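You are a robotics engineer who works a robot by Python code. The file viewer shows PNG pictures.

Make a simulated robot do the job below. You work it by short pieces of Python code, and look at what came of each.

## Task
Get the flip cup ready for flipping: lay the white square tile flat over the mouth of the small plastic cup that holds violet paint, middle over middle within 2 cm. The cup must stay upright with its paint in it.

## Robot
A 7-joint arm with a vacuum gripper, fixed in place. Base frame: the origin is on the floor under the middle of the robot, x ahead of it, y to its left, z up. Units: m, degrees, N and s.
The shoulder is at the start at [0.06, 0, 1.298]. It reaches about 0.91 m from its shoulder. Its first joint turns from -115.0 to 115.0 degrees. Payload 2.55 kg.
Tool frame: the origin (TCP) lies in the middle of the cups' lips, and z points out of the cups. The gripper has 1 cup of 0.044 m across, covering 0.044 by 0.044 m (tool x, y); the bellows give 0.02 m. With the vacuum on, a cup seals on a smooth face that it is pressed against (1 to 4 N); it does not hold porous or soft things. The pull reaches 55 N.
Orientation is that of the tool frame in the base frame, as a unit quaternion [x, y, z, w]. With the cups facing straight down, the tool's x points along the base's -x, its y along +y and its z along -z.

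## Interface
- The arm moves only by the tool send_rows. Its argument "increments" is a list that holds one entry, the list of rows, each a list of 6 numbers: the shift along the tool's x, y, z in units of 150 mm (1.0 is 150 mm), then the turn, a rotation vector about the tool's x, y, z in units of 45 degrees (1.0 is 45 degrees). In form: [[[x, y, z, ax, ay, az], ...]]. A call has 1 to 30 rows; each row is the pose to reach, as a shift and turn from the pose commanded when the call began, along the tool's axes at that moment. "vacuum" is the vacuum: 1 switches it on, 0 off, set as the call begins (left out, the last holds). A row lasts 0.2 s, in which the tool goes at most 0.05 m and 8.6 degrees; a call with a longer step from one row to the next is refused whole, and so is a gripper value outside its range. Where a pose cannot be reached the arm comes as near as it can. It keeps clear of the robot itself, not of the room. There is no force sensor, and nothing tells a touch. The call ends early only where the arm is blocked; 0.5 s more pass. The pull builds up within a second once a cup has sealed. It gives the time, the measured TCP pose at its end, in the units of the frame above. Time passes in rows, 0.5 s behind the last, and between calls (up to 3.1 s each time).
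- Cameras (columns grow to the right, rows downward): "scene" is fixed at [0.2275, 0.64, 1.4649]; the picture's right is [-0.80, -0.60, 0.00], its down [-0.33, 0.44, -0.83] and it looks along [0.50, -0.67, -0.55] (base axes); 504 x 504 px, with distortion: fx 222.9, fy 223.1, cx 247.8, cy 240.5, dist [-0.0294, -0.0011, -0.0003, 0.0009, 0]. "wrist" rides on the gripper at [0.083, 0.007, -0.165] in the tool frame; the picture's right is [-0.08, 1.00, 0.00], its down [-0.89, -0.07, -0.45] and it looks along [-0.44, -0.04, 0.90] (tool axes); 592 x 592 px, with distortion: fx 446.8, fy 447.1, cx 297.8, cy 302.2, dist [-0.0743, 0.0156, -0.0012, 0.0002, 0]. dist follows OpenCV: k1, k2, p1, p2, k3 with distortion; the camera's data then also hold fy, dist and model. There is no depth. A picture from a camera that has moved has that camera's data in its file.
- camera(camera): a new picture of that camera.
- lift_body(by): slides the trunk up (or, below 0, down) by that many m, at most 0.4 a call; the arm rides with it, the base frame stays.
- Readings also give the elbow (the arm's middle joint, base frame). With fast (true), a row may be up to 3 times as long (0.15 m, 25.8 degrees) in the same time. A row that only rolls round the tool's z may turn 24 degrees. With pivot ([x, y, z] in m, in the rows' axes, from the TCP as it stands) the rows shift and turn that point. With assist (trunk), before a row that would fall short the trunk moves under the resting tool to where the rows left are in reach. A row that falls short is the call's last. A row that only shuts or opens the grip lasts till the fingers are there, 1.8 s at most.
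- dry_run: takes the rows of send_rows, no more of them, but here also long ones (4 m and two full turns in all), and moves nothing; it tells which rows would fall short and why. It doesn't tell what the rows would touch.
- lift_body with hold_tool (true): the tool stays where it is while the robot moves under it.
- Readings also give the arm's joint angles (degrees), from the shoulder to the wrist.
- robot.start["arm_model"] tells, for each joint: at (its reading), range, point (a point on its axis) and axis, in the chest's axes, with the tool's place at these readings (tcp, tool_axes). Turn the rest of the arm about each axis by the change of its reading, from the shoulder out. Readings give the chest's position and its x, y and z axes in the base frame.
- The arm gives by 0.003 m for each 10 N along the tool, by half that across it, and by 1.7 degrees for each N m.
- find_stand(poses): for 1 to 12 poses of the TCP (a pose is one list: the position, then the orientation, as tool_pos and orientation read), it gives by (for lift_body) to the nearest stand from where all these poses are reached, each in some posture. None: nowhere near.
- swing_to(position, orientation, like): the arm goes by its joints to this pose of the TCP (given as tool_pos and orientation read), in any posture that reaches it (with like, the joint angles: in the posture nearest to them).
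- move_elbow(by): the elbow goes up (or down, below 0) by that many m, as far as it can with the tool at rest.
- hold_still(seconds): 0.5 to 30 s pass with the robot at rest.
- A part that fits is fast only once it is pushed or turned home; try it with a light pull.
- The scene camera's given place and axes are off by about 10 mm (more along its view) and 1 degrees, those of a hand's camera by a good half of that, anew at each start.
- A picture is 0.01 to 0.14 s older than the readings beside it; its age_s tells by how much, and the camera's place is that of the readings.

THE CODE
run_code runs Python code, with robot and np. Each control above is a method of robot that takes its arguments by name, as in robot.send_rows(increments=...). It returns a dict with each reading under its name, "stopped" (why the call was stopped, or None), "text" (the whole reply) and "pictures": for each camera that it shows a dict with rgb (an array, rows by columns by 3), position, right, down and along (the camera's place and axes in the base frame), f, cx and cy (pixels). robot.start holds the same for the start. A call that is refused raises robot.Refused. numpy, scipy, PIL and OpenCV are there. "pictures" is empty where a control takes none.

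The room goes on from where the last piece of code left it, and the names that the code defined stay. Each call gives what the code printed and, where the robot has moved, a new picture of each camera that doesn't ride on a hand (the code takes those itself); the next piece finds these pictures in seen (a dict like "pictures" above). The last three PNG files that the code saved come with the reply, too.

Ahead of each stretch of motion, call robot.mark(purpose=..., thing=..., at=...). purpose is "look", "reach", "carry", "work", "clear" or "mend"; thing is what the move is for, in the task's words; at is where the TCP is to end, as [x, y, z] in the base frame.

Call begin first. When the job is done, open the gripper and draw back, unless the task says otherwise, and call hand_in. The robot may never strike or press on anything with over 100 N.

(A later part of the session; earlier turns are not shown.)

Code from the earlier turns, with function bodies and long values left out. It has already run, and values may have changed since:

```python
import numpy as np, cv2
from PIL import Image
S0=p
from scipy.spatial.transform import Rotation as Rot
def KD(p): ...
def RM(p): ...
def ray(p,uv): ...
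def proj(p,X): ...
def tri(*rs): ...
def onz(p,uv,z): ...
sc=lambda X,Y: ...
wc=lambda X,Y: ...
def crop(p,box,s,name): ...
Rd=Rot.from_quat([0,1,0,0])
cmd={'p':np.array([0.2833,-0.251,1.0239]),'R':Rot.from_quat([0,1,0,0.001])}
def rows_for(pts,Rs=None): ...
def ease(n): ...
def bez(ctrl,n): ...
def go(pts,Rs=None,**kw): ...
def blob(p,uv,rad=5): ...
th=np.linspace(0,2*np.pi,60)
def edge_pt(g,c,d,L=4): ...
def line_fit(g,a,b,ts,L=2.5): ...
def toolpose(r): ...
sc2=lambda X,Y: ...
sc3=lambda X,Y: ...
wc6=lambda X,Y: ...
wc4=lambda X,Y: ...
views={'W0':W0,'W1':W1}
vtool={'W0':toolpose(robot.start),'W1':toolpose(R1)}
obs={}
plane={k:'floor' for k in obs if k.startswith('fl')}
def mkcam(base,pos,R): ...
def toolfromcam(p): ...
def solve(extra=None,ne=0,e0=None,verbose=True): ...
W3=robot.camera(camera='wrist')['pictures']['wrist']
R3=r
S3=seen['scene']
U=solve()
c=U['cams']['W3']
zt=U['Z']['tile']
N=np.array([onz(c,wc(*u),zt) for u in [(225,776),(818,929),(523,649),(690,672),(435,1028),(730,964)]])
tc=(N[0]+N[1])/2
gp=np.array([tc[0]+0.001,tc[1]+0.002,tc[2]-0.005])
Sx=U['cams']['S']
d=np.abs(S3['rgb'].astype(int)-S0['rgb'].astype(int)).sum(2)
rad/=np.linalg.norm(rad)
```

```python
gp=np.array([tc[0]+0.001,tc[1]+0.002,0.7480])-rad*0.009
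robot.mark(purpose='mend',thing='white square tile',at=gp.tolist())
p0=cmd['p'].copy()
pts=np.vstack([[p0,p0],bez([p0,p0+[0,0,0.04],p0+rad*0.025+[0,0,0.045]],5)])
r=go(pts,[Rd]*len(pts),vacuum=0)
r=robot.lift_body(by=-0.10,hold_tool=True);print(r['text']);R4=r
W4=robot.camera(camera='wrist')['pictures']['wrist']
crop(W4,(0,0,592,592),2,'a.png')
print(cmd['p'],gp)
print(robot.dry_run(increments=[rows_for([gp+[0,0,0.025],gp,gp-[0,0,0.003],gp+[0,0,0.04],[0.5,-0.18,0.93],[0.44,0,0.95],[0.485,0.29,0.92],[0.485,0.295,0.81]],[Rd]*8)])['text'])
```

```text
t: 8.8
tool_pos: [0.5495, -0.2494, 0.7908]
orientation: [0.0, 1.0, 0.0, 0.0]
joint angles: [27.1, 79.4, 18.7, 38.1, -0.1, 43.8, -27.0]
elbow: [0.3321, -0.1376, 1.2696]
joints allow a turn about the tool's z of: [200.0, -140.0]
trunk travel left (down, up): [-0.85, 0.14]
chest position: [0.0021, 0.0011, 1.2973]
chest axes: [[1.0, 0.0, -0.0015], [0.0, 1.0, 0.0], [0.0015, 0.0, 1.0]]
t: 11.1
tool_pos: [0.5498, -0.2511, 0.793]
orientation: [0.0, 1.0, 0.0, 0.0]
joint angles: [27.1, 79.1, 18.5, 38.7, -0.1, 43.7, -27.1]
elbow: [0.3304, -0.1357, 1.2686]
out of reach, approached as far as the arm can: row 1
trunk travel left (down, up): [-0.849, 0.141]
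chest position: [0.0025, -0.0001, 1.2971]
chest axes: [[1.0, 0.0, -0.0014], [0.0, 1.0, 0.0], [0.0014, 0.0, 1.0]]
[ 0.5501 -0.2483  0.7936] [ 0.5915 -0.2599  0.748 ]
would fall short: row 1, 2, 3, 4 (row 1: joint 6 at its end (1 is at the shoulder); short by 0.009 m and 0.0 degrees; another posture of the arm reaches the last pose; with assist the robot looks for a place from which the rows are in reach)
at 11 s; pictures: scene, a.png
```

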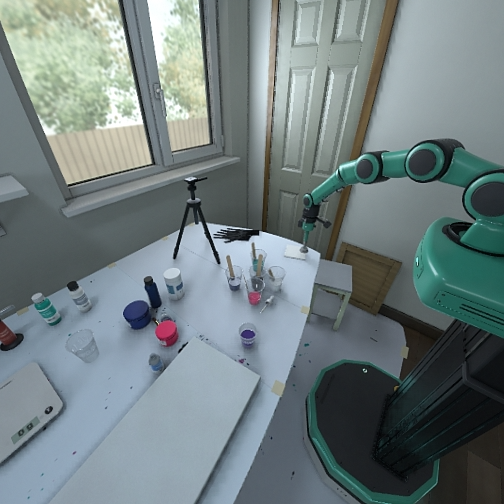

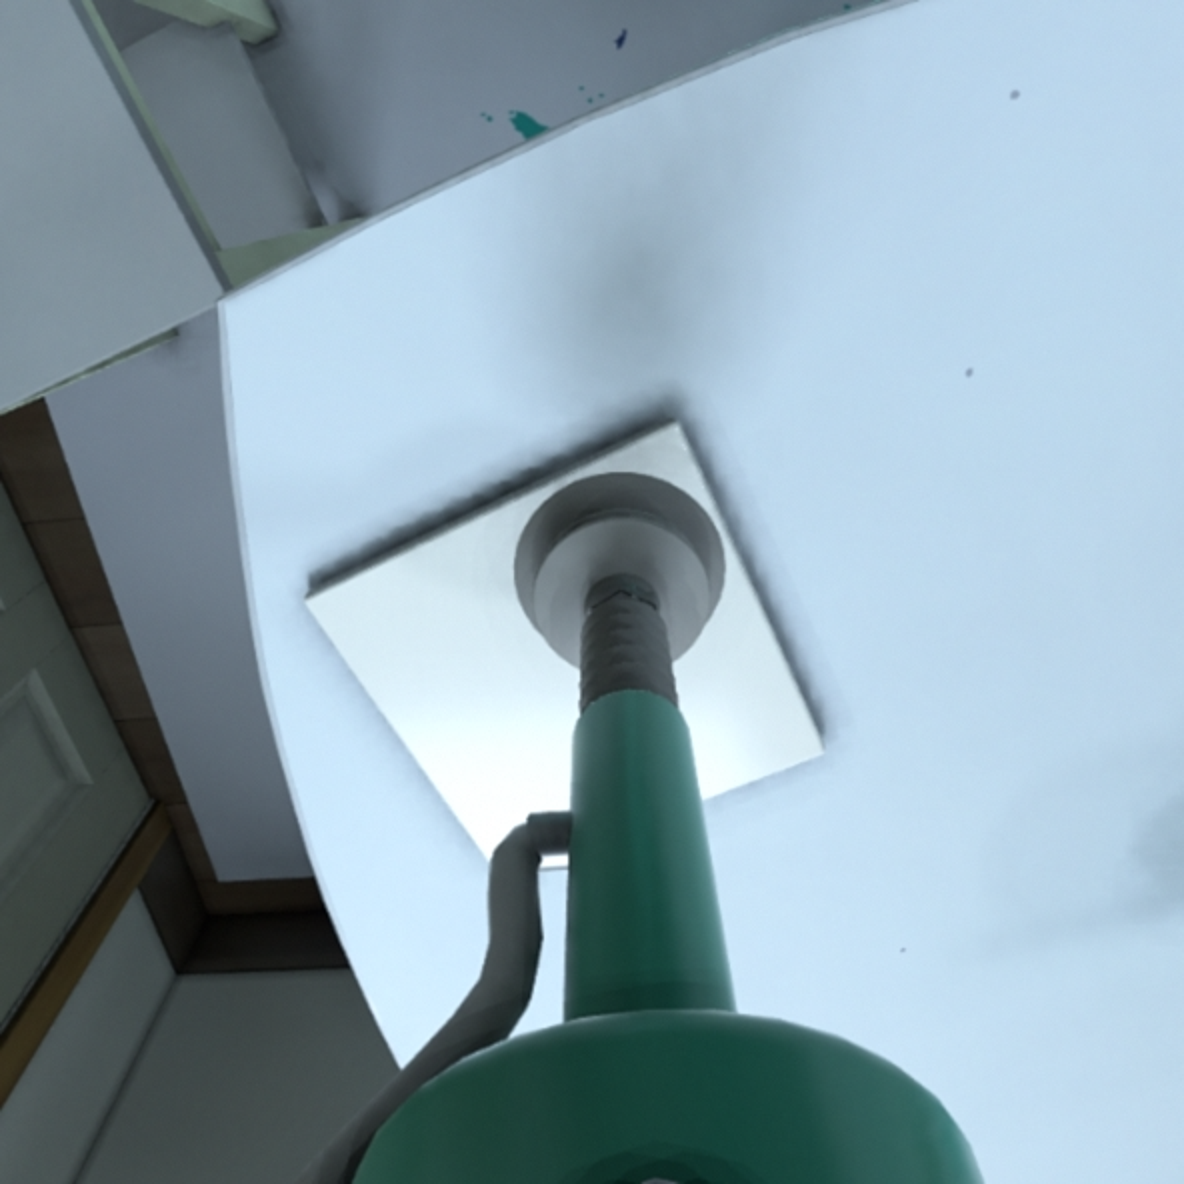

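```python
print({k:v for k,v in R4.items() if k not in('text','pictures')})
def wcam(W,R):
    p1,Ra=toolpose(R);p2,Rb=toolfromcam(W);p=(p1+p2)/2;Rm=Rot.concatenate([Ra,Rb]).mean()
    return mkcam(W,p+Rm.apply(U['mp']),Rm*U['mR'])
c=wcam(W4,R4)
N=np.array([onz(c,wc(*u),zt) for u in [(305,600),(678,422),(825,753)]]);print(N,(N[0]+N[2])/2,np.linalg.norm(N[0]-N[2]))
print(onz(c,blob(W4,wc(1015,94),5),0.7489),onz(c,blob(W4,wc(969,372),4),0.7489), toolfromcam(W4)[0])
for dz in (0.10,0.12,0.13):
    pts=bez([cmd['p'],gp+[0,0,dz]],6)
    print(dz,robot.dry_run(increments=[rows_for(pts,[Rd]*6)])['text'])
print(robot.dry_run(increments=[rows_for([cmd['p']+[0,0,z] for z in np.arange(0.01,0.11,0.01)])])['text'])
```

```text
{'stopped': None, 't': 11.1, 'tool_pos': [0.5498, -0.2511, 0.793], 'orientation': [0.0, 1.0, 0.0, 0.0], 'joint angles': [27.1, 79.1, 18.5, 38.7, -0.1, 43.7, -27.1], 'elbow': [0.3304, -0.1357, 1.2686], 'out of reach, approached as far as the arm can': 'row 1', 'trunk travel left (down, up)': [-0.849, 0.141], 'chest position': [0.0025, -0.0001, 1.2971], 'chest axes': [[1.0, 0.0, -0.0014], [0.0, 1.0, 0.0], [0.0014, 0.0, 1.0]]}
[[ 0.5684 -0.3336  0.7536]
 [ 0.5304 -0.2339  0.7536]
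 [ 0.6306 -0.1964  0.7536]] [ 0.5995 -0.265   0.7536] 0.15065280496206893
[ 0.4659 -0.1572  0.7489] [ 0.5255 -0.1626  0.7489] [ 0.5512 -0.2503  0.7936]
0.1 every row is in reach
0.12 every row is in reach
0.13 every row is in reach
every row is in reach
at 11 s; pictures: scene
```

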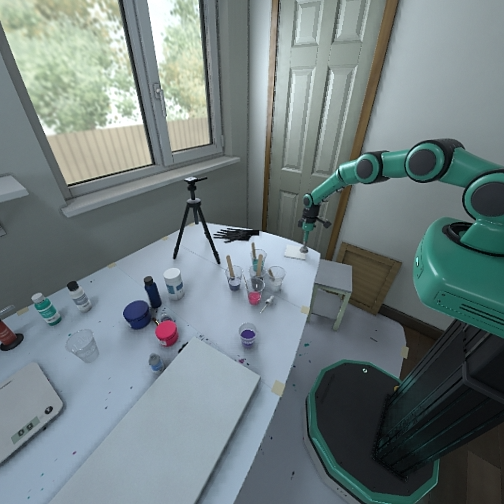

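```python
robot.mark(purpose='mend',thing='white square tile',at=gp.tolist())
pts=bez([cmd['p'],gp+[0,0,0.113]],6)
r=go(pts,[Rd]*6)
if r['stopped'] is None and abs(r['tool_pos'][2]-cmd['p'][2])<0.005:
    r=robot.lift_body(by=-0.09);print(r['text']);R5=r
    cmd['p']=cmd['p']-[0,0,0.09]
    W5=robot.camera(camera='wrist')['pictures']['wrist']
    crop(W5,(0,0,592,592),2,'a.png')
    print(cmd['p'],toolfromcam(W5)[0])
    print(robot.dry_run(increments=[rows_for([gp,gp-[0,0,0.003],gp+[0,0,0.04],[0.5,-0.18,0.93],[0.44,0,0.95],[0.485,0.29,0.92],[0.485,0.295,0.81]],[Rd]*7)])['text'])
```

```text
t: 12.8
tool_pos: [0.5902, -0.2624, 0.8598]
orientation: [0.0, 1.0, 0.0, -0.002]
joint angles: [26.3, 80.8, 7.6, 37.1, -0.1, 54.6, -26.3]
elbow: [0.3411, -0.1355, 1.2881]
joints allow a turn about the tool's z of: [190.0, -140.0]
trunk travel left (down, up): [-0.849, 0.141]
chest position: [0.0022, -0.0002, 1.2946]
chest axes: [[1.0, 0.0, -0.0016], [0.0, 1.0, 0.0001], [0.0016, -0.0001, 1.0]]
t: 14.4
tool_pos: [0.5908, -0.2626, 0.7715]
orientation: [0.0, 1.0, 0.0, -0.001]
joint angles: [26.4, 82.9, 5.5, 37.4, -0.1, 54.2, -26.3]
elbow: [0.3375, -0.1379, 1.201]
trunk travel left (down, up): [-0.759, 0.231]
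chest position: [0.0019, 0.0003, 1.213]
chest axes: [[1.0, 0.0, -0.0015], [0.0, 1.0, 0.0001], [0.0015, -0.0001, 1.0]]
[ 0.5915 -0.2599  0.771 ] [ 0.5917 -0.2631  0.7721]
every row is in reach
at 14 s; pictures: scene, a.png
```

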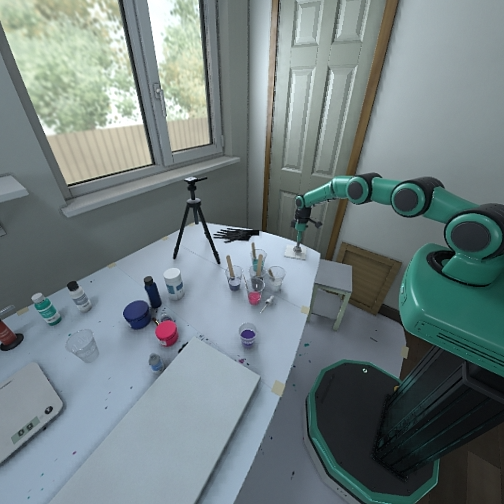

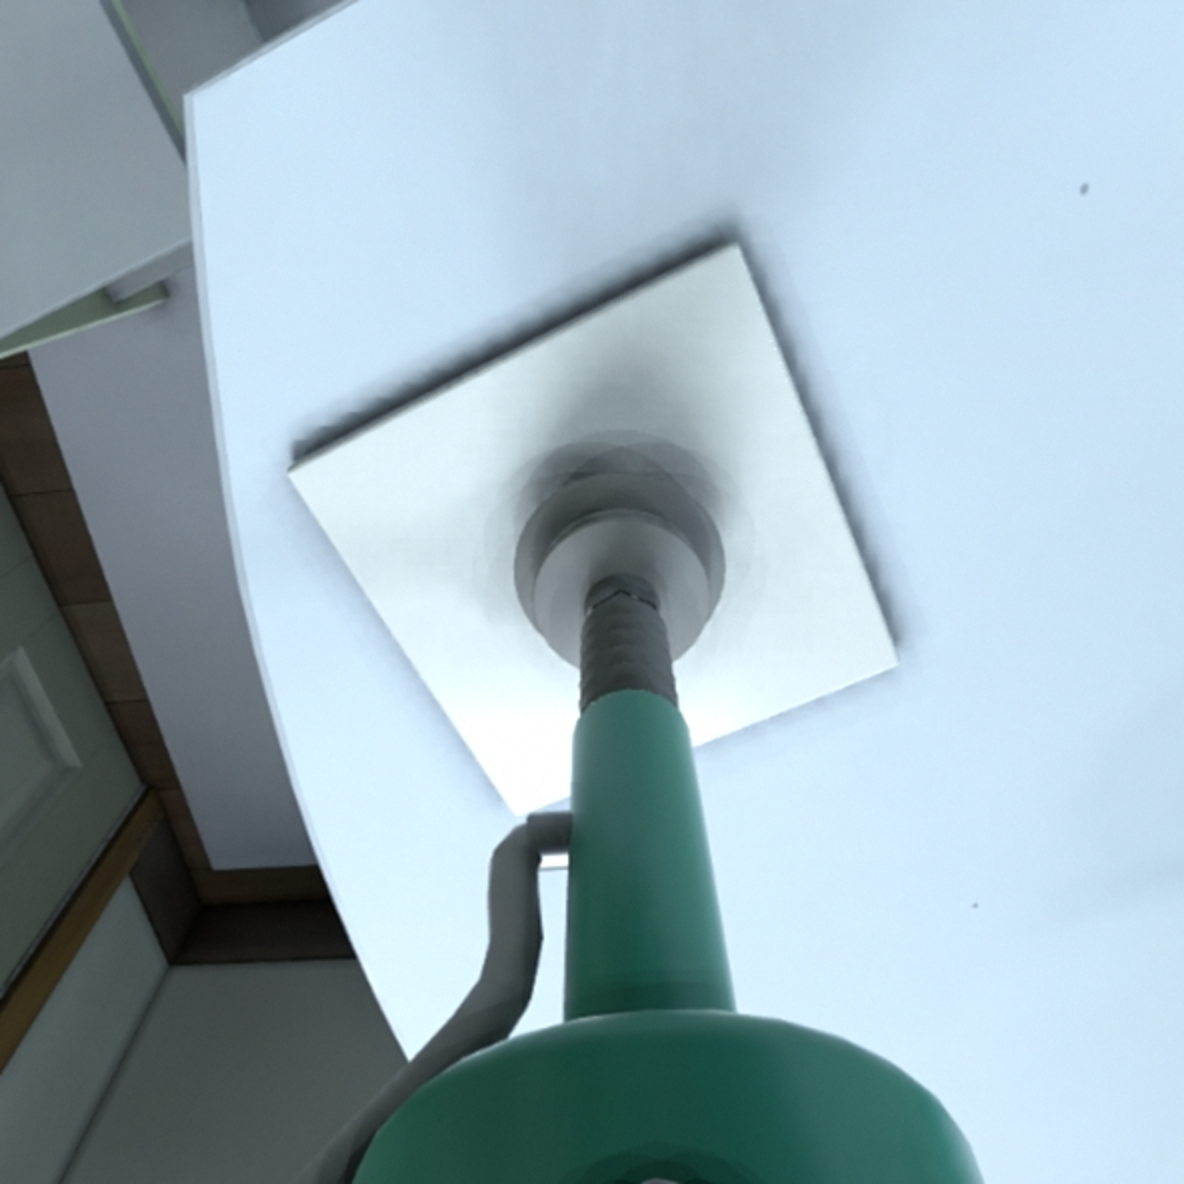

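```python
c=wcam(W5,R5)
N=np.array([onz(c,wc(*u),zt) for u in [(288,472),(738,244),(900,665),(519,816)]]);print(N.mean(0),np.linalg.norm(N-np.roll(N,1,0),axis=1))
gp[2]=0.7475
robot.mark(purpose='reach',thing='white square tile',at=gp.tolist())
r=go(bez([cmd['p'],gp],4),[Rd]*4)
W6=robot.camera(camera='wrist')['pictures']['wrist'];R6=r
r=go([gp]*3,[Rd]*3,vacuum=1)
W7=robot.camera(camera='wrist')['pictures']['wrist'];R7=r
crop(W6,(0,0,592,592),2,'a.png');crop(W7,(0,0,592,592),2,'b.png')
```

```text
[ 0.5993 -0.2648  0.7536] [0.1068 0.1066 0.107  0.1059]
t: 15.7
tool_pos: [0.5906, -0.2637, 0.7489]
orientation: [0.0, 1.0, -0.001, -0.001]
joint angles: [26.4, 88.9, 3.5, 32.7, -0.1, 55.0, -26.3]
elbow: [0.3393, -0.1381, 1.1745]
joints allow a turn about the tool's z of: [190.0, -140.0]
trunk travel left (down, up): [-0.765, 0.225]
chest position: [0.0016, 0.0004, 1.213]
chest axes: [[1.0, -0.0001, -0.0012], [0.0001, 1.0, 0.0], [0.0012, 0.0, 1.0]]
t: 16.8
tool_pos: [0.5881, -0.2609, 0.7491]
orientation: [0.0, 1.0, -0.001, -0.001]
joint angles: [26.3, 90.1, 2.8, 31.7, -0.1, 55.6, -26.2]
elbow: [0.3396, -0.1382, 1.1672]
joints allow a turn about the tool's z of: [190.0, -140.0]
trunk travel left (down, up): [-0.765, 0.225]
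chest position: [-0.0034, 0.0035, 1.2139]
chest axes: [[1.0, 0.0, 0.0024], [0.0, 1.0, -0.0018], [-0.0024, 0.0018, 1.0]]
at 17 s; pictures: scene, a.png, b.png
```

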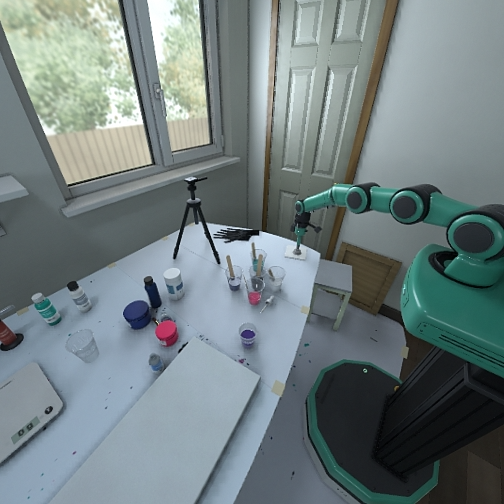

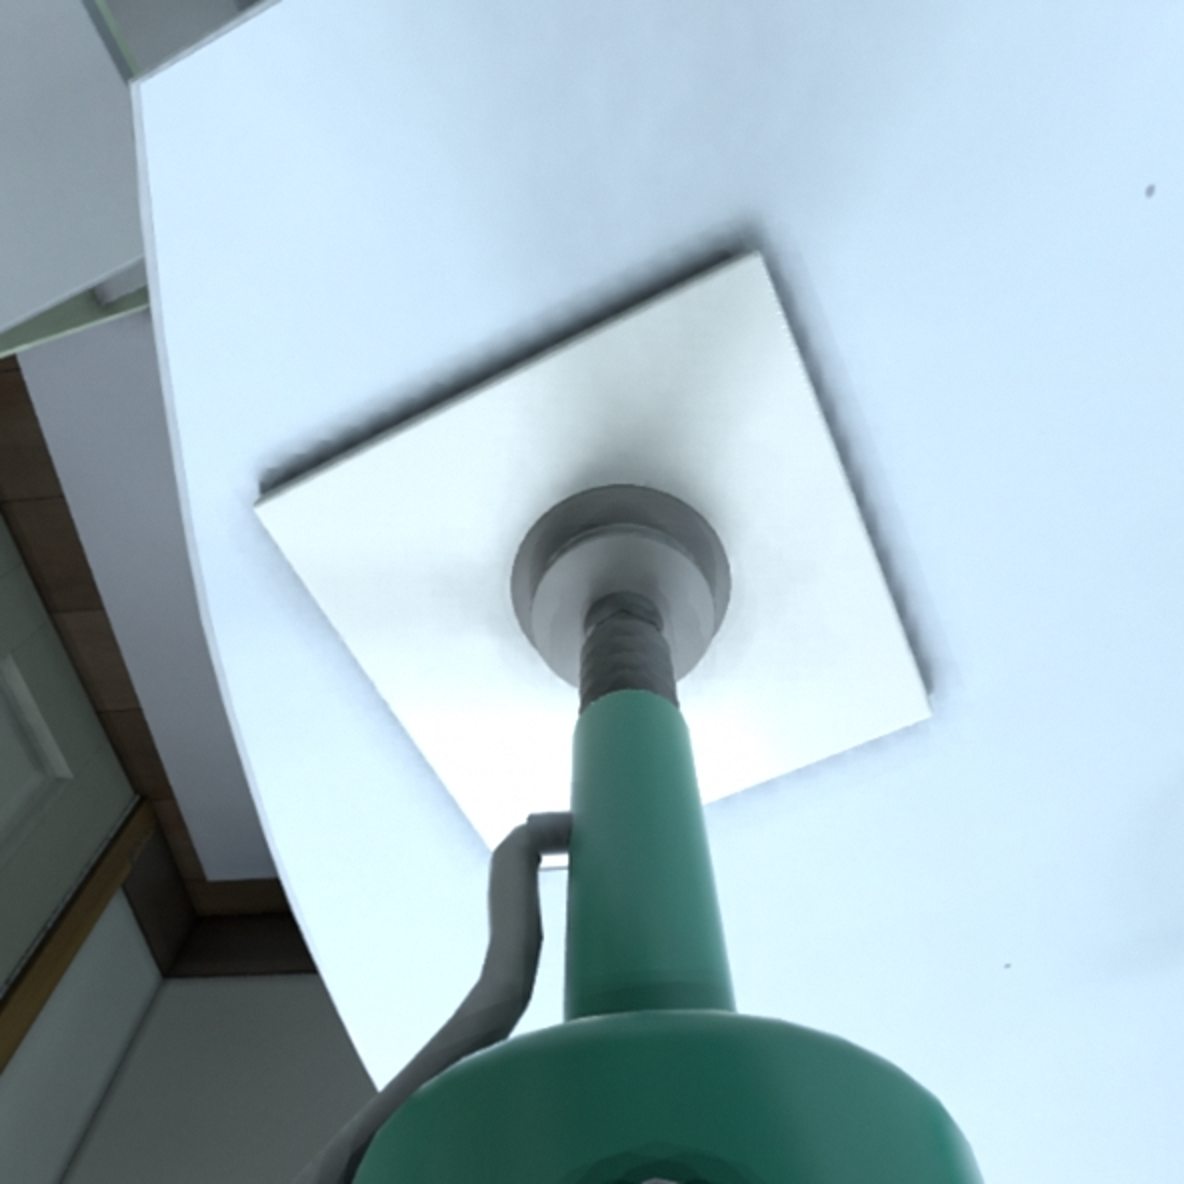

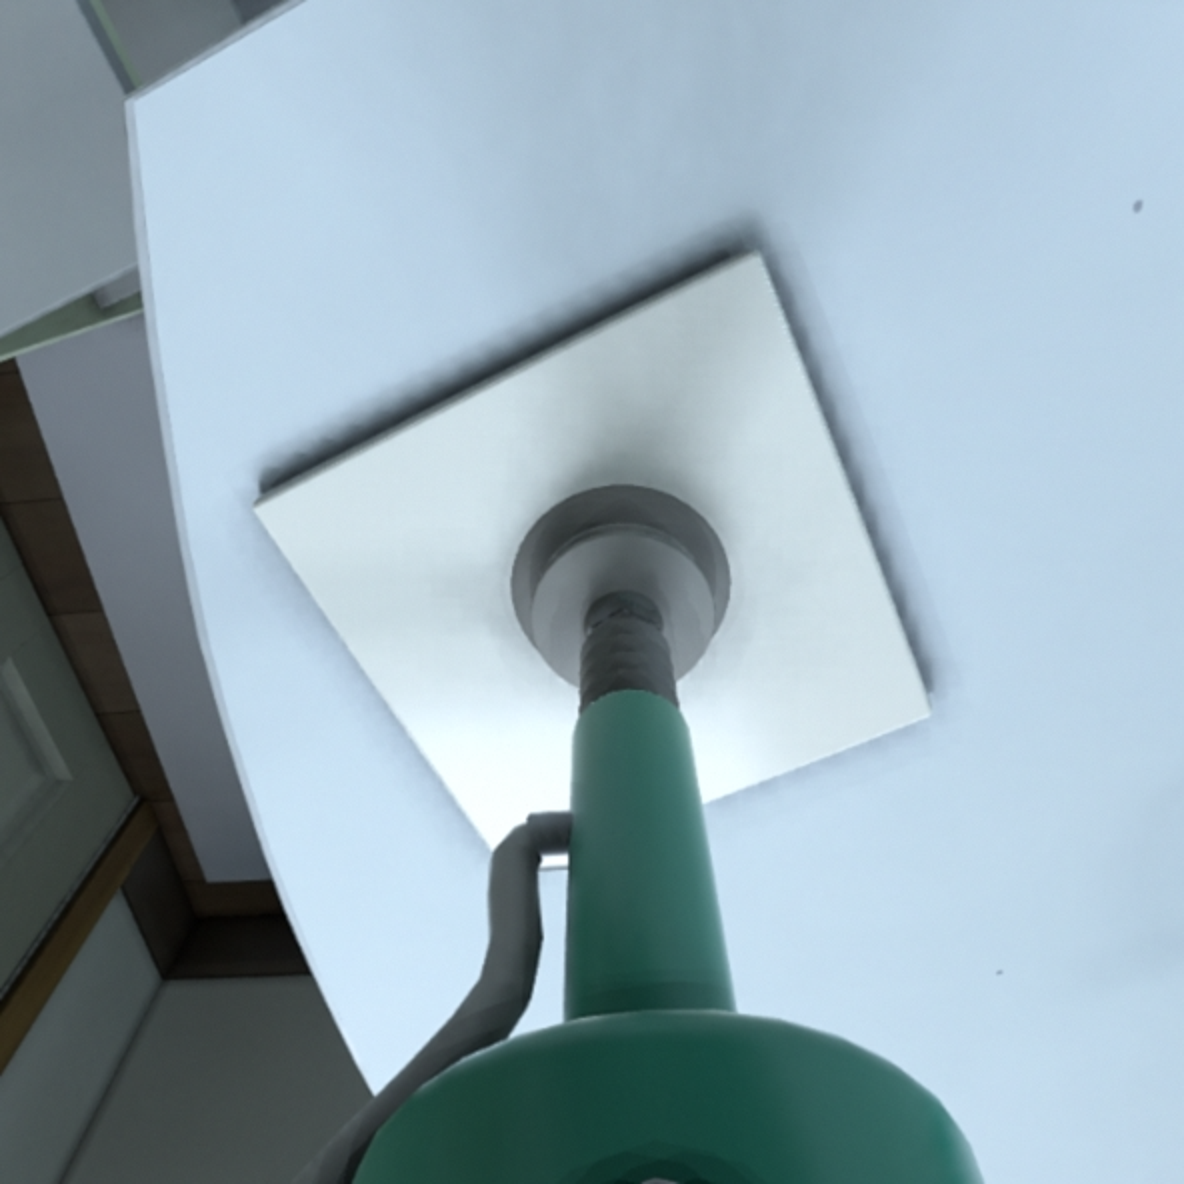

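```python
robot.mark(purpose='carry',thing='white square tile',at=[0.477,0.30,0.83])
p0=cmd['p'].copy()
pts=bez([p0,p0+[-0.004,0.002,0.05],[0.55,-0.225,0.86],[0.515,-0.175,0.895]],10)
t=robot.dry_run(increments=[rows_for(pts,[Rd]*10)])['text'];print(t)
if 'every row' in t:
    r=go(pts,[Rd]*10);R8=r
    W8=robot.camera(camera='wrist')['pictures']['wrist']
    crop(W8,(0,0,592,592),2,'a.png')
```

```text
every row is in reach
t: 19.8
tool_pos: [0.5149, -0.1756, 0.8945]
orientation: [0.0, 1.0, -0.001, -0.001]
joint angles: [21.2, 39.8, 20.9, 77.7, -0.1, 41.7, -21.1]
elbow: [0.2965, -0.0904, 1.3788]
joints allow a turn about the tool's z of: [190.0, -150.0]
trunk travel left (down, up): [-0.765, 0.225]
chest position: [-0.0032, 0.0031, 1.2139]
chest axes: [[1.0, 0.0, 0.0023], [0.0, 1.0, -0.0015], [-0.0023, 0.0015, 1.0]]
at 20 s; pictures: scene, a.png
```

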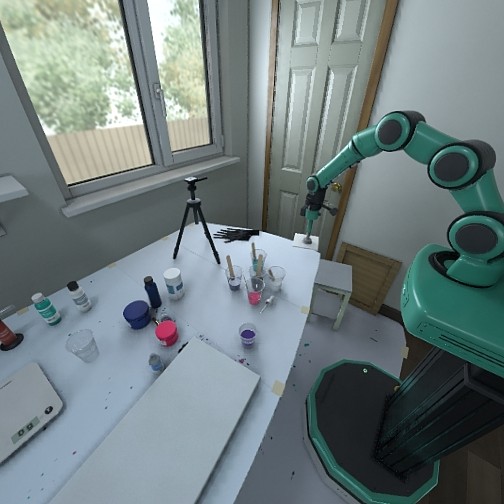

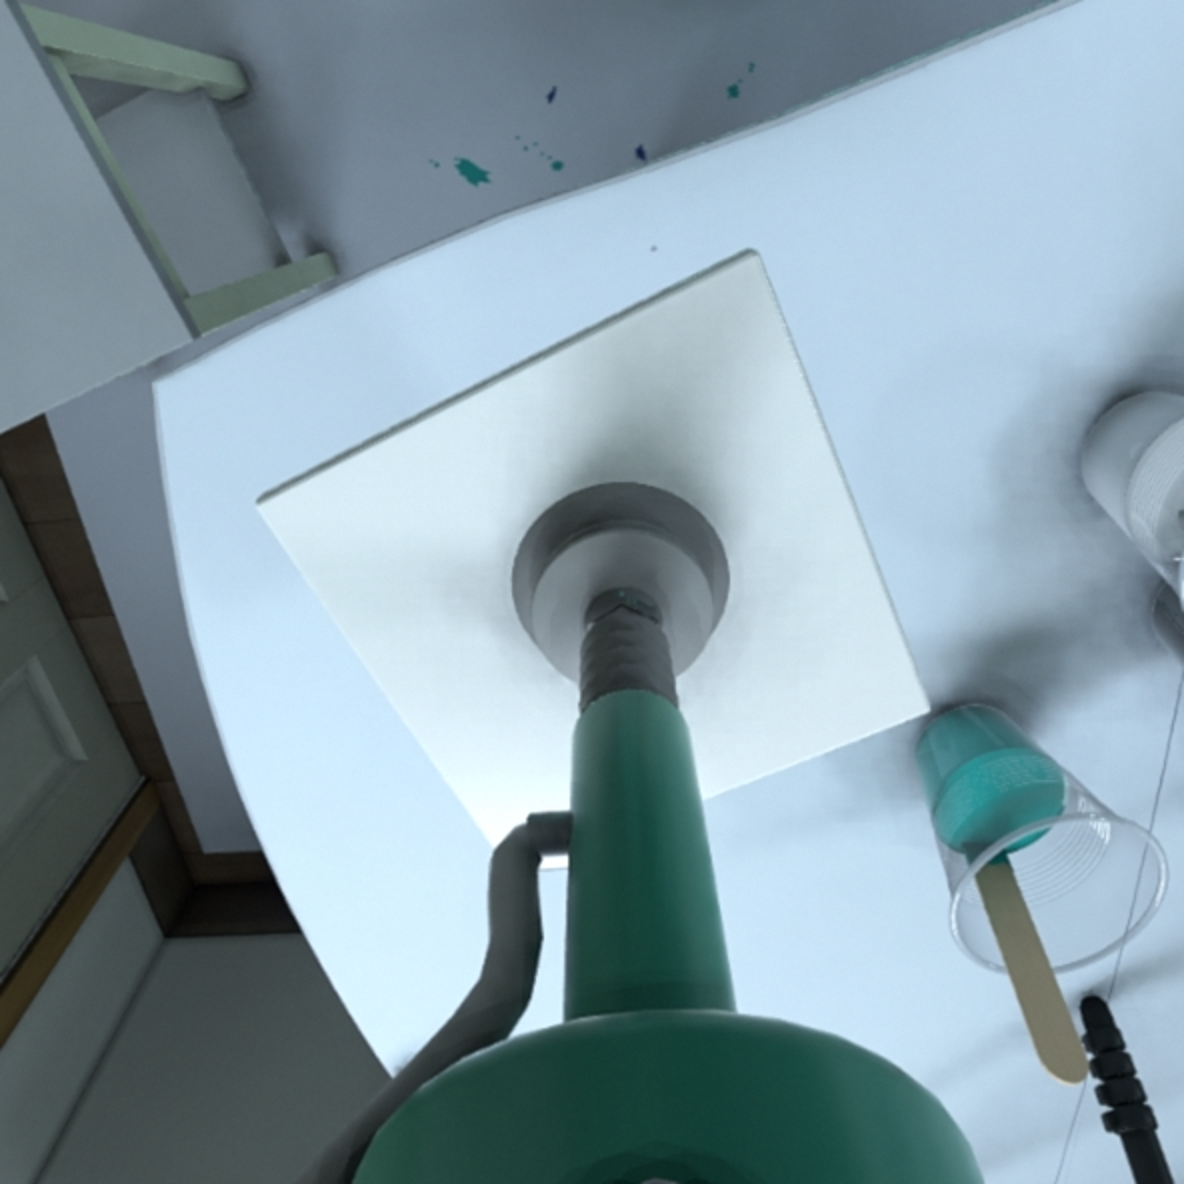

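```python
robot.mark(purpose='carry',thing='white square tile',at=[0.477,0.30,0.83])
p0=cmd['p'].copy()
pts=bez([p0,[0.465,-0.11,0.94],[0.44,0.05,0.955],[0.457,0.18,0.915]],14)
print(pts)
t=robot.dry_run(increments=[rows_for(pts,[Rd]*14)])['text'];print(t)
if 'every row' in t:
    r=go(pts,[Rd]*14);R9=r
    W9=robot.camera(camera='wrist')['pictures']['wrist']
    crop(W9,(0,0,592,592),2,'a.png')
```

```text
[[ 0.5125 -0.1717  0.8972]
 [ 0.5056 -0.1613  0.9033]
 [ 0.4958 -0.1431  0.9118]
 [ 0.4848 -0.117   0.9209]
 [ 0.4743 -0.0841  0.9289]
 [ 0.4652 -0.0459  0.9347]
 [ 0.4584 -0.0049  0.9378]
 [ 0.4539  0.0366  0.9379]
 [ 0.4519  0.0762  0.9353]
 [ 0.4519  0.1114  0.9308]
 [ 0.4532  0.1406  0.9253]
 [ 0.455   0.1622  0.9201]
 [ 0.4564  0.1755  0.9164]
 [ 0.457   0.18    0.915 ]]
every row is in reach
t: 23.0
tool_pos: [0.4575, 0.1767, 0.9132]
orientation: [0.0, 1.0, -0.001, -0.001]
joint angles: [-23.8, 27.7, 25.3, 90.4, 0.0, 36.8, 23.8]
elbow: [0.2624, 0.0882, 1.4177]
joints allow a turn about the tool's z of: [140.0, -190.0]
trunk travel left (down, up): [-0.765, 0.225]
chest position: [-0.0027, 0.0002, 1.2121]
chest axes: [[1.0, 0.0, 0.0023], [0.0, 1.0, -0.0005], [-0.0023, 0.0005, 1.0]]
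at 23 s; pictures: scene, a.png
```

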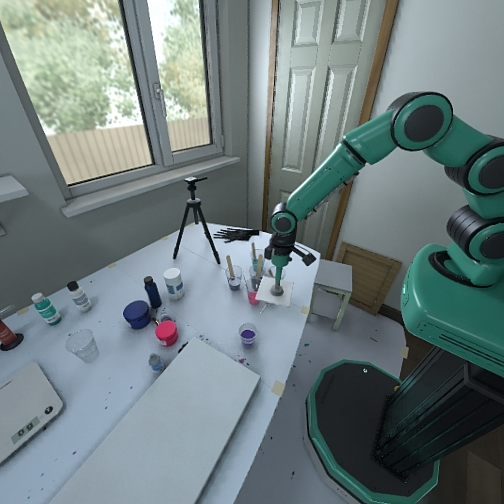

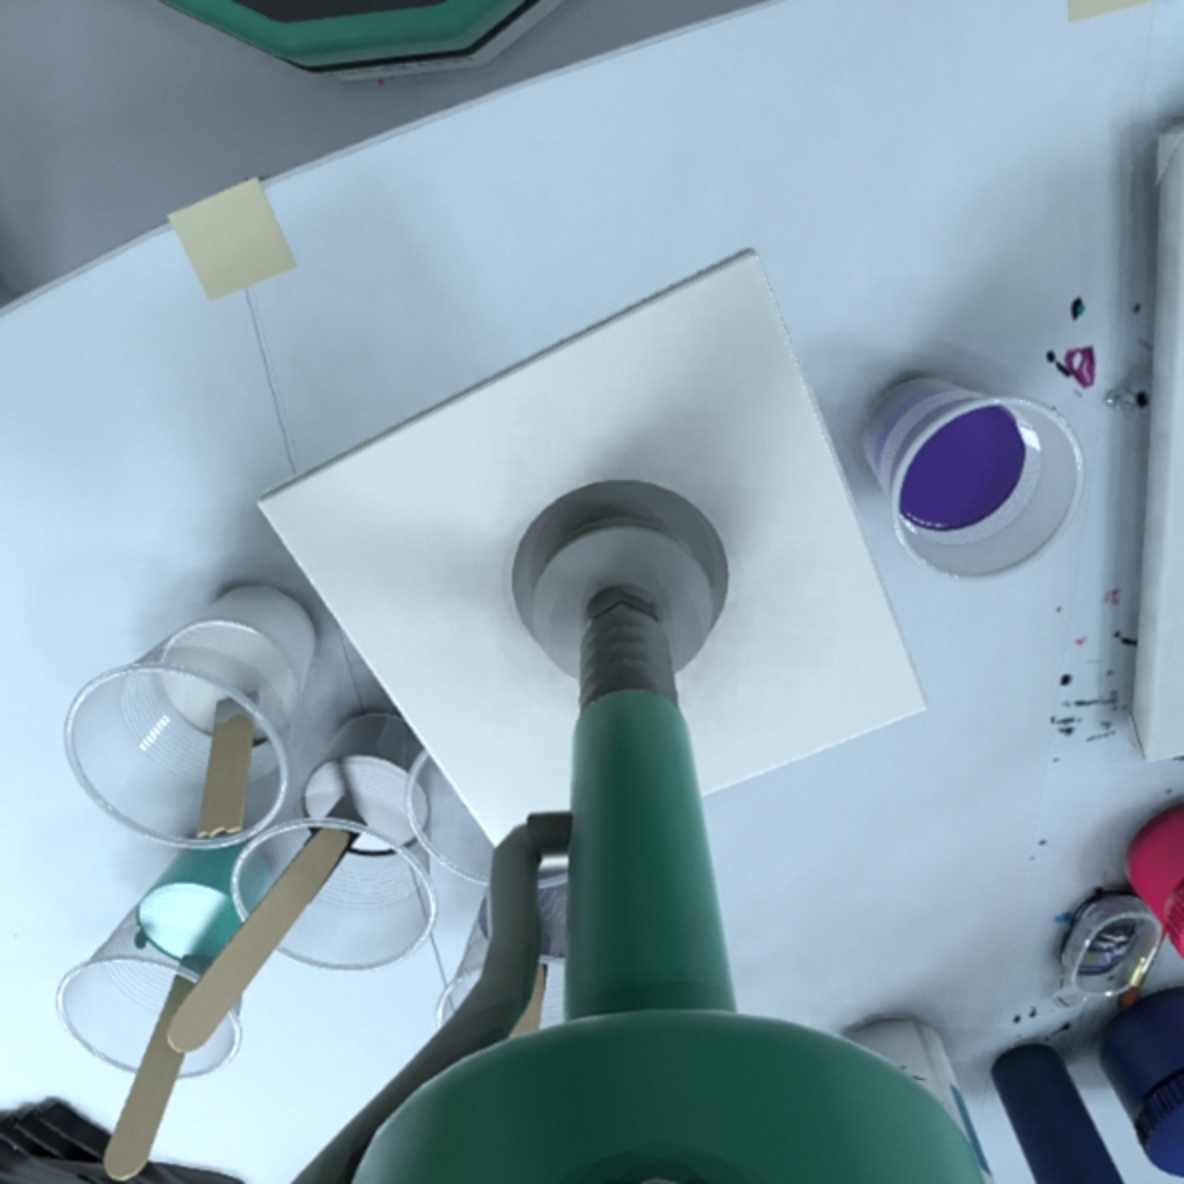

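```python
S9=seen['scene']
Ss=[robot.camera(camera='scene')['pictures']['scene']['rgb'].astype(float) for i in range(8)]
Sm=dict(S9);Sm['rgb']=np.mean(Ss,0).round().astype(np.uint8)
Ws=[robot.camera(camera='wrist')['pictures']['wrist']['rgb'].astype(float) for i in range(4)]
W9m=dict(W9);W9m['rgb']=np.mean(Ws,0).round().astype(np.uint8)
crop(W9m,(420,140,592,312),7,'a.png')
a=np.mean(Ss,0)[315:365,220:270];a=np.clip((a-60)*255/150,0,255).astype(np.uint8)
Image.fromarray(a).resize((1200,1200),Image.BICUBIC).save('b.png')
crop(Sm,(170,270,330,410),7,'c.png')
```

```text
at 23 s; pictures: a.png, b.png, c.png
```

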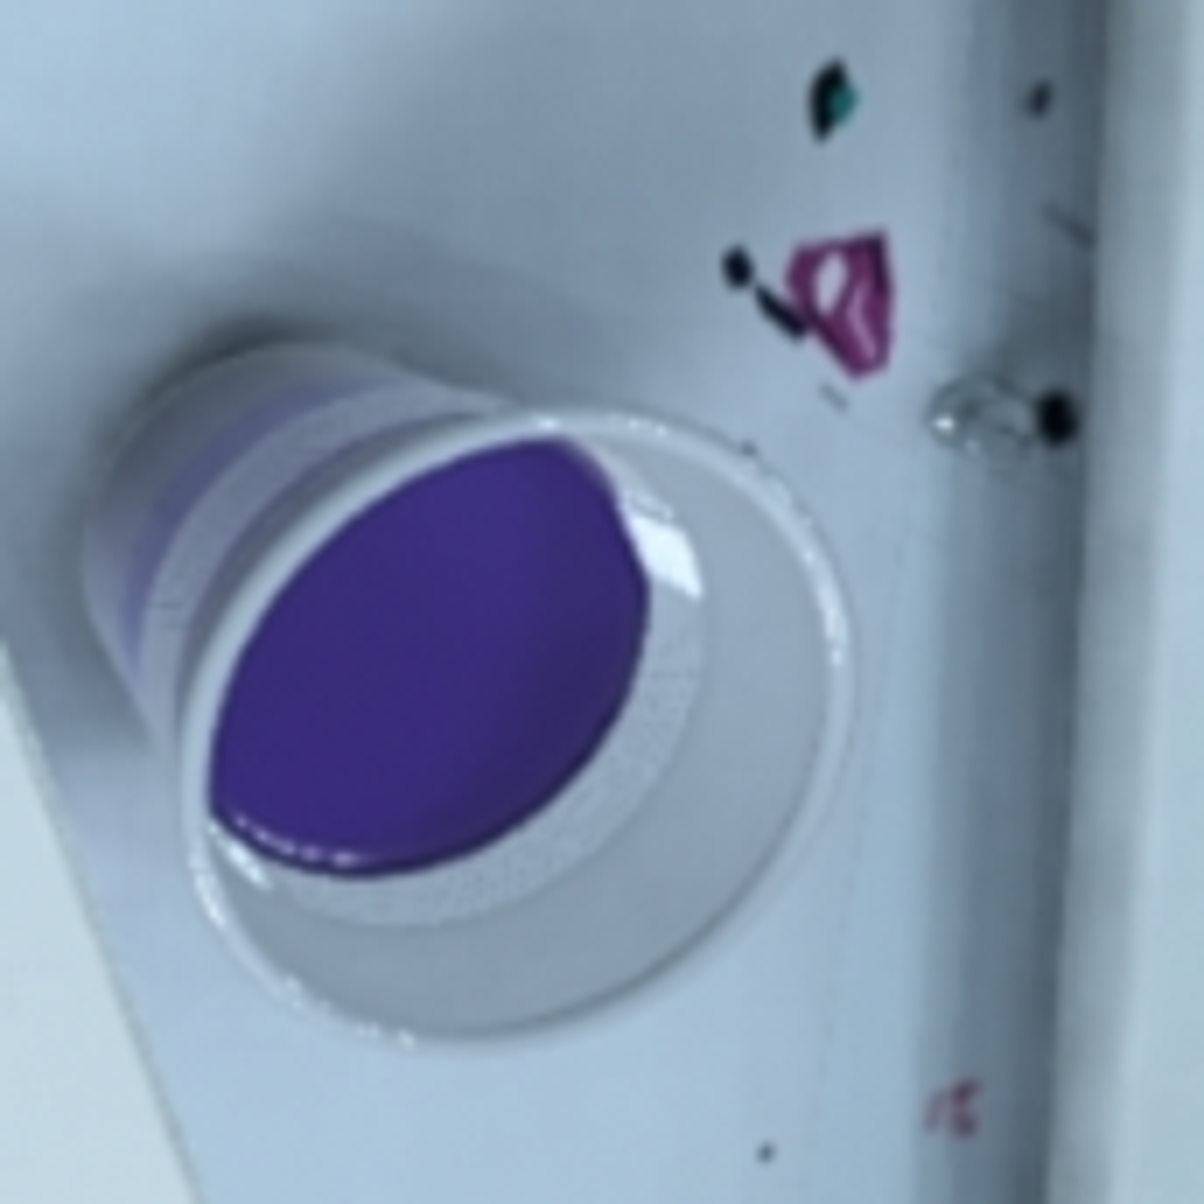

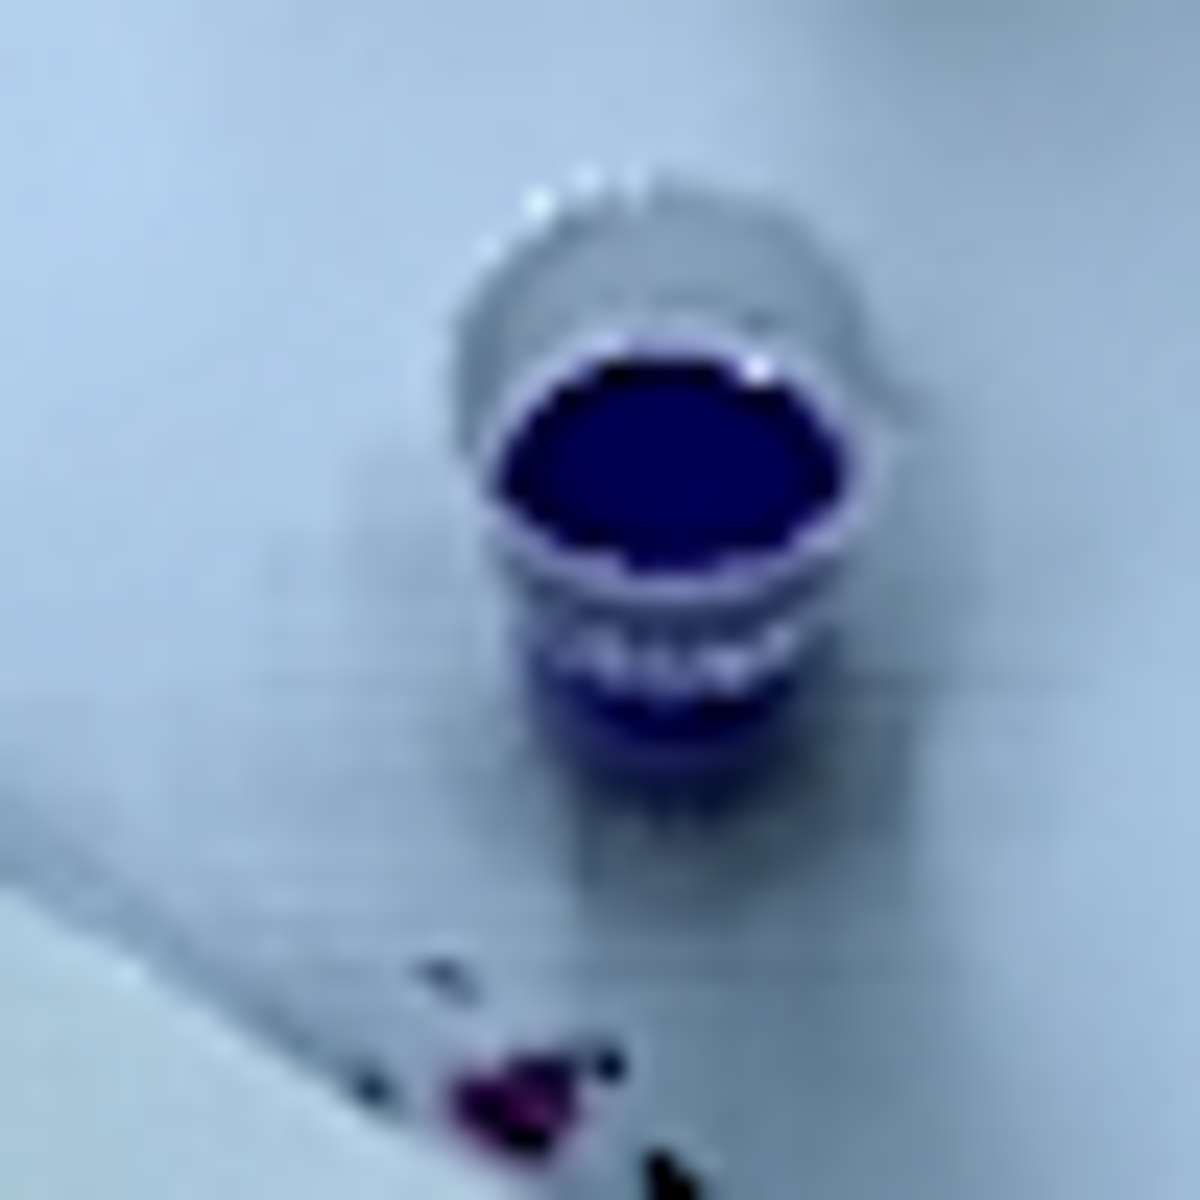

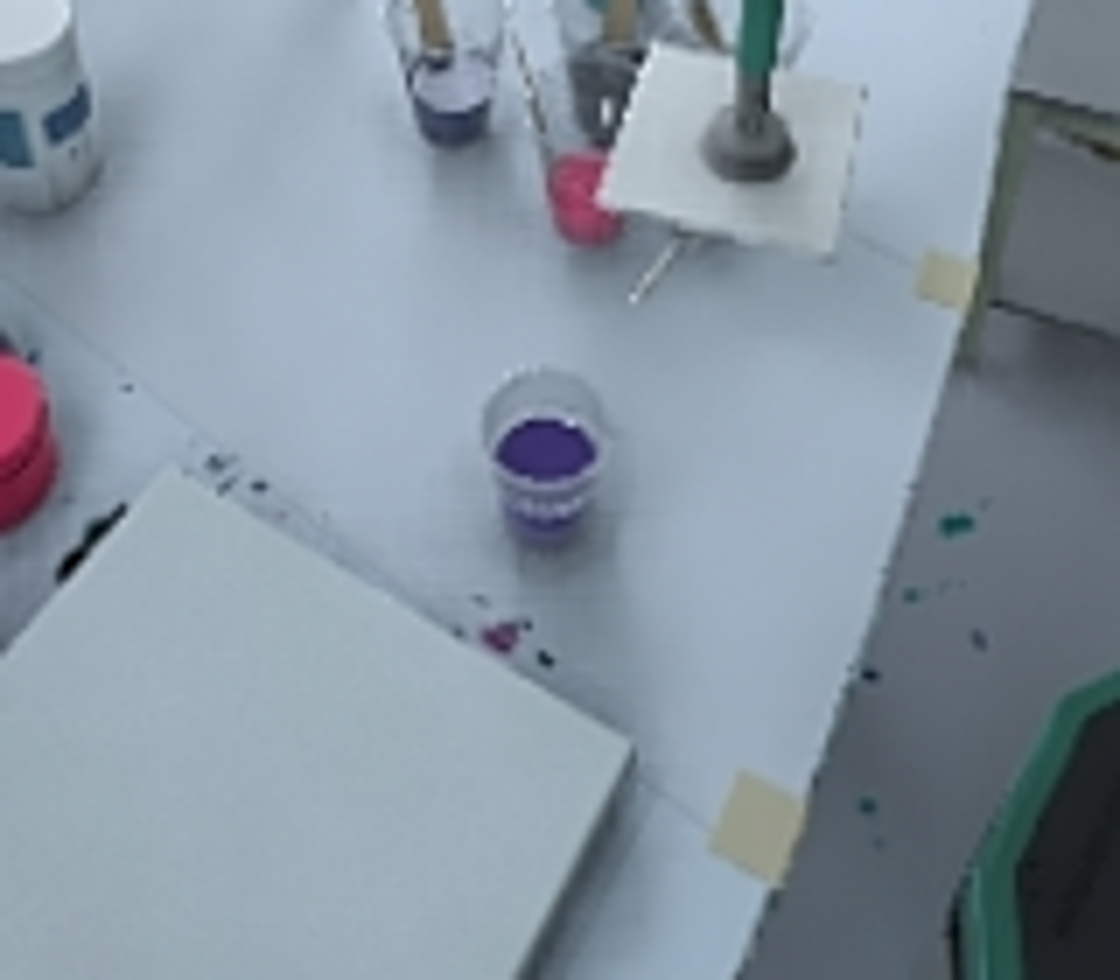

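```python
w7=lambda X,Y:(420+X/7-.5,140+Y/7-.5)
s24=lambda X,Y:(220+X/24-.5,315+Y/24-.5)
s7=lambda X,Y:(170+X/7-.5,270+Y/7-.5)
views['W9']=W9;vtool['W9']=toolpose(R9)
views['W8']=W8;vtool['W8']=toolpose(R8)
for k,u,rad_ in [('dotA',(654,248),3),('fl1',(472,171),13),('fl2',(558,165),4),('fl3',(552,94),5),('fl4',(733,91),5)]: obs[k]['W8']=(blob(W8,wc(*u),rad_),.5)
obs['tableC']['W8']=(wc(152,383),1.5)
obs['tealstick']['W8']=(wc(1066,1074),2);obs['tealstick']['W9']=(wc(123,1171),2)
obs['tape1']['W9']=(wc(209,301),.7)
obs['dotC']['W9']=(blob(W9m,wc(16,936),3),.7)
obs['tape2']={'W9':(wc(298,265),.7),'S':(s7(915,295),.7)}
obs['tape3']={'W9':(wc(1069,22),.7),'S':(s7(747,768),.7)}
obs['m1']={'W9':(w7(829,100),.7),'S':(blob(Sm,s7(546,658),3),.4)}
obs['m2']={'W9':(w7(738,268),.5),'S':(s24(603,1063),.4)}
obs['m3']={'W9':(w7(846,297),1),'S':(s24(518,1105),.5)}
obs['m4']={'W9':(blob(W9m,wc(1066,679),4),.5),'S':(blob(Sm,s7(260,486),2),.4)}
obs['m5']={'W9':(blob(W9m,wc(1042,842),3),.5),'S':(blob(Sm,s7(127,387),2),.4)}
obs['m6']={'W9':(w7(1055,418),.7),'S':(s24(372,1088),.6)}
for k in ['tape2','tape3','m1','m2','m3','m4','m5','m6']: plane[k]='table'
rimW=[w7(*u) for u in [(550,422),(650,427),(740,462),(800,527),(832,610),(840,690),(822,775),(770,870),(690,955),(600,1010),(500,1038),(410,1040),(300,995),(240,945),(205,885),(195,790),(212,690),(265,590),(350,500),(450,446)]]
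rimS=[s24(*u) for u in [(538,202),(588,180),(632,178),(487,248),(670,588),(570,562),(770,560),(500,515),(835,520),(878,460),(448,340),(780,205),(850,290)]]
baseW=[w7(*u) for u in [(300,342),(240,346),(170,385),(115,445),(88,510),(85,570)]]
def extra(U):
    x,y,z,r_,rb=U['e'];out=[]
    for u in rimW: out.append((np.linalg.norm(onz(U['cams']['W9'],u,z)[:2]-[x,y])-r_)/0.0007)
    for u in rimS: out.append((np.linalg.norm(onz(U['cams']['S'],u,z)[:2]-[x,y])-r_)/0.002)
    for u in baseW: out.append((np.linalg.norm(onz(U['cams']['W9'],u,U['Z']['table']+0.0005)[:2]-[x,y])-rb)/0.001)
    return out
U=solve(extra,5,[0.485,0.298,0.82,0.03,0.02])
print('cup',U['e'],U['sd'][-5:]);print(np.round(extra(U),1))
x,y,z,r_,rb=U['e']
def circ(x,y,z,r): return np.c_[x+r*np.cos(th),y+r*np.sin(th),z+0*th]
for nm,p,cam,box,s in [('a.png',W9m,U['cams']['W9'],(420,140,592,312),7),('b.png',Sm,U['cams']['S'],(220,315,270,365),24)]:
    im=np.array(Image.fromarray(p['rgb']).crop(box).resize(((box[2]-box[0])*s,(box[3]-box[1])*s),Image.BICUBIC))
    for C in (circ(x,y,z,r_),circ(x,y,U['Z']['table'],rb)):
        for u in proj(cam,C): cv2.circle(im,(int((u[0]+.5-box[0])*s),int((u[1]+.5-box[1])*s)),2,(255,0,0),-1)
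    Image.fromarray(im).save(nm)
crop(W9m,(110,110,490,450),3,'c.png')
```

```text
cost 38.336037285469104 335 mount [-0.0057 -0.0059 -0.0047] [-0.1461  0.1695  0.4715] scene [-0.0056 -0.0005 -0.0133] [-0.031  -0.5104 -0.6492]
{'table': np.float64(0.7483084081524574), 'tile': np.float64(0.7531605261886778), 'stool': np.float64(0.41835892389033635), 'floor': 0.001} [0.0012 0.0017 0.0033]
[[ 0.0001 -0.0003 -0.     -0.0002  0.0001 -0.0003]
 [ 0.      0.0002  0.0002  0.0008 -0.0004  0.    ]
 [-0.0004  0.0003 -0.0001  0.0002  0.0007 -0.0003]
 [ 0.0002 -0.0003  0.0003 -0.0001  0.0002  0.0003]
 [ 0.0001 -0.0002  0.0003 -0.0005 -0.0005  0.0002]]
tableC [ 0.4927 -0.3397  0.7483] {'W0': [0.3, 0.3], 'W1': [-0.2, 0.1], 'S': [-0.3, 0.2], 'W3': [0.3, -0.4], 'W8': [-0.6, 0.0]}
t1 [ 0.4966 -0.3072  0.7532] {'W0': [0.1, 0.2], 'W1': [-0.1, -0.4], 'S': [-0.2, 0.1]}
t2 [ 0.4591 -0.2067  0.7532] {'W0': [0.1, 0.1], 'W1': [-0.4, 0.3], 'S': [-0.6, 0.3]}
t3 [ 0.5596 -0.1695  0.7531] {'W0': [-0.1, -0.0], 'W1': [0.5, 0.0], 'S': [-0.1, 0.3]}
dotA [ 0.4647 -0.1579  0.7483] {'W0': [-0.1, -0.2], 'W1': [0.0, 0.1], 'W3': [0.0, 0.0], 'W8': [-0.0, 0.0]}
dotB [ 0.5246 -0.1632  0.7484] {'W0': [-0.0, -0.2], 'W1': [0.1, 0.0], 'W3': [-0.1, 0.0]}
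dotC [ 0.7195 -0.1654  0.7483] {'W0': [-0.0, -0.1], 'W1': [-0.0, -0.0], 'W9': [0.0, 0.3]}
fl1 [ 0.4315 -0.3077  0.0008] {'W0': [0.1, 0.0], 'W1': [0.0, 0.0], 'S': [0.1, -0.0], 'W3': [-0.0, -0.0], 'W8': [-0.1, -0.0]}
fl2 [ 0.4334 -0.2146  0.0008] {'W0': [0.0, 0.0], 'W1': [0.0, 0.0], 'S': [0.1, -0.0], 'W3': [0.0, -0.0], 'W8': [-0.0, 0.0]}
fl3 [ 0.3646 -0.2137  0.0008] {'W0': [0.0, 0.0], 'W1': [0.0, 0.0], 'S': [-0.2, -0.1], 'W3': [-0.1, -0.1], 'W8': [-0.0, -0.0]}
fl4 [ 0.3766 -0.0222  0.001 ] {'W0': [-0.0, 0.1], 'W1': [-0.0, -0.0], 'S': [0.1, 0.1], 'W3': [-0.0, -0.1], 'W8': [0.1, 0.1]}
fl5 [ 0.4291 -0.1237  0.0009] {'W0': [-0.1, -0.2], 'W1': [-0.0, -0.0], 'S': [0.1, -0.1], 'W3': [0.1, 0.1]}
fl6 [0.379  0.3363 0.001 ] {'W0': [0.0, -0.0], 'W1': [-0.0, 0.0]}
fl7 [0.3462 0.2732 0.0009] {'W0': [-0.0, 0.0], 'W1': [0.0, -0.0]}
st1 [ 0.327  -0.5769  0.4184] {'W0': [0.1, -0.0], 'W1': [-0.0, 0.0]}
st2 [ 0.3498 -0.6045  0.4184] {'W0': [-0.0, -0.1], 'W1': [0.0, 0.1]}
t4 [ 0.5969 -0.2698  0.7532] {'W1': [-0.0, -0.0], 'S': [0.2, -0.2]}
fl8 [ 0.0697 -0.7247  0.0011] {'W0': [-0.0, -0.1], 'S': [-0.2, 0.0]}
fl9 [ 0.0647 -0.6338  0.0013] {'W0': [-0.1, 0.2], 'S': [0.0, 0.2]}
btn [ 0.0858 -0.1982  0.2488] {'W0': [-0.0, -0.0], 'S': [-0.0, -0.0]}
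tape1 [0.4121 0.0339 0.7482] {'W0': [0.1, 0.2], 'S': [0.6, -0.3], 'W9': [-0.0, -0.0]}
tealstick [ 0.717  -0.0414  0.879 ] {'W0': [-0.9, 1.6], 'S': [-0.4, -0.3], 'W8': [1.2, -0.4], 'W9': [-0.3, -2.1]}
stc1 [ 0.5206 -0.4713  0.4183] {'W0': [0.4, 0.8], 'W1': [-0.3, -0.5], 'S': [0.1, -0.3]}
stc2 [ 0.3009 -0.537   0.4184] {'W0': [-0.3, 0.3], 'W1': [0.2, -0.1], 'S': [0.4, 0.4]}
stc3 [ 0.378  -0.7939  0.4184] {'W0': [-0.0, -0.1], 'S': [-0.4, -0.1]}
tape2 [0.4031 0.0695 0.7483] {'W9': [-0.0, -0.1], 'S': [-0.4, -0.1]}
tape3 [0.3482 0.3372 0.7483] {'W9': [-0.0, -0.2], 'S': [-1.0, -0.4]}
m1 [0.4414 0.3516 0.7482] {'W9': [0.1, -0.1], 'S': [-0.0, -0.2]}
m2 [0.4586 0.3439 0.7482] {'W9': [0.1, -0.1], 'S': [-0.0, -0.5]}
m3 [0.4626 0.3563 0.7483] {'W9': [0.1, 0.1], 'S': [0.1, 0.0]}
m4 [0.6036 0.3708 0.7482] {'W9': [0.1, -0.0], 'S': [0.1, -0.2]}
m5 [0.6987 0.3743 0.7483] {'W9': [0.0, -0.1], 'S': [-0.1, -0.2]}
m6 [0.4774 0.3815 0.7487] {'W9': [-0.6, -0.1], 'S': [-2.6, 4.1]}
cup [0.4848 0.2948 0.8168 0.0299 0.0219] [0.0014 0.0013 0.0017 0.0002 0.0007]
[-0.1  0.2  0.8  0.4 -0.2 -0.1 -0.3 -0.7 -0.6 -0.4 -0.3  0.1 -0.2  0.5
  0.7 -0.3 -0.4 -0.6 -0.2 -0.3  1.6  1.6  1.   1.3  0.5  0.2 -0.1  0.3
  0.  -0.1  0.5  0.4 -1.1 -0.1  0.6  0.3  0.1 -0.2 -0.7]
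at 23 s; pictures: a.png, b.png, c.png
```

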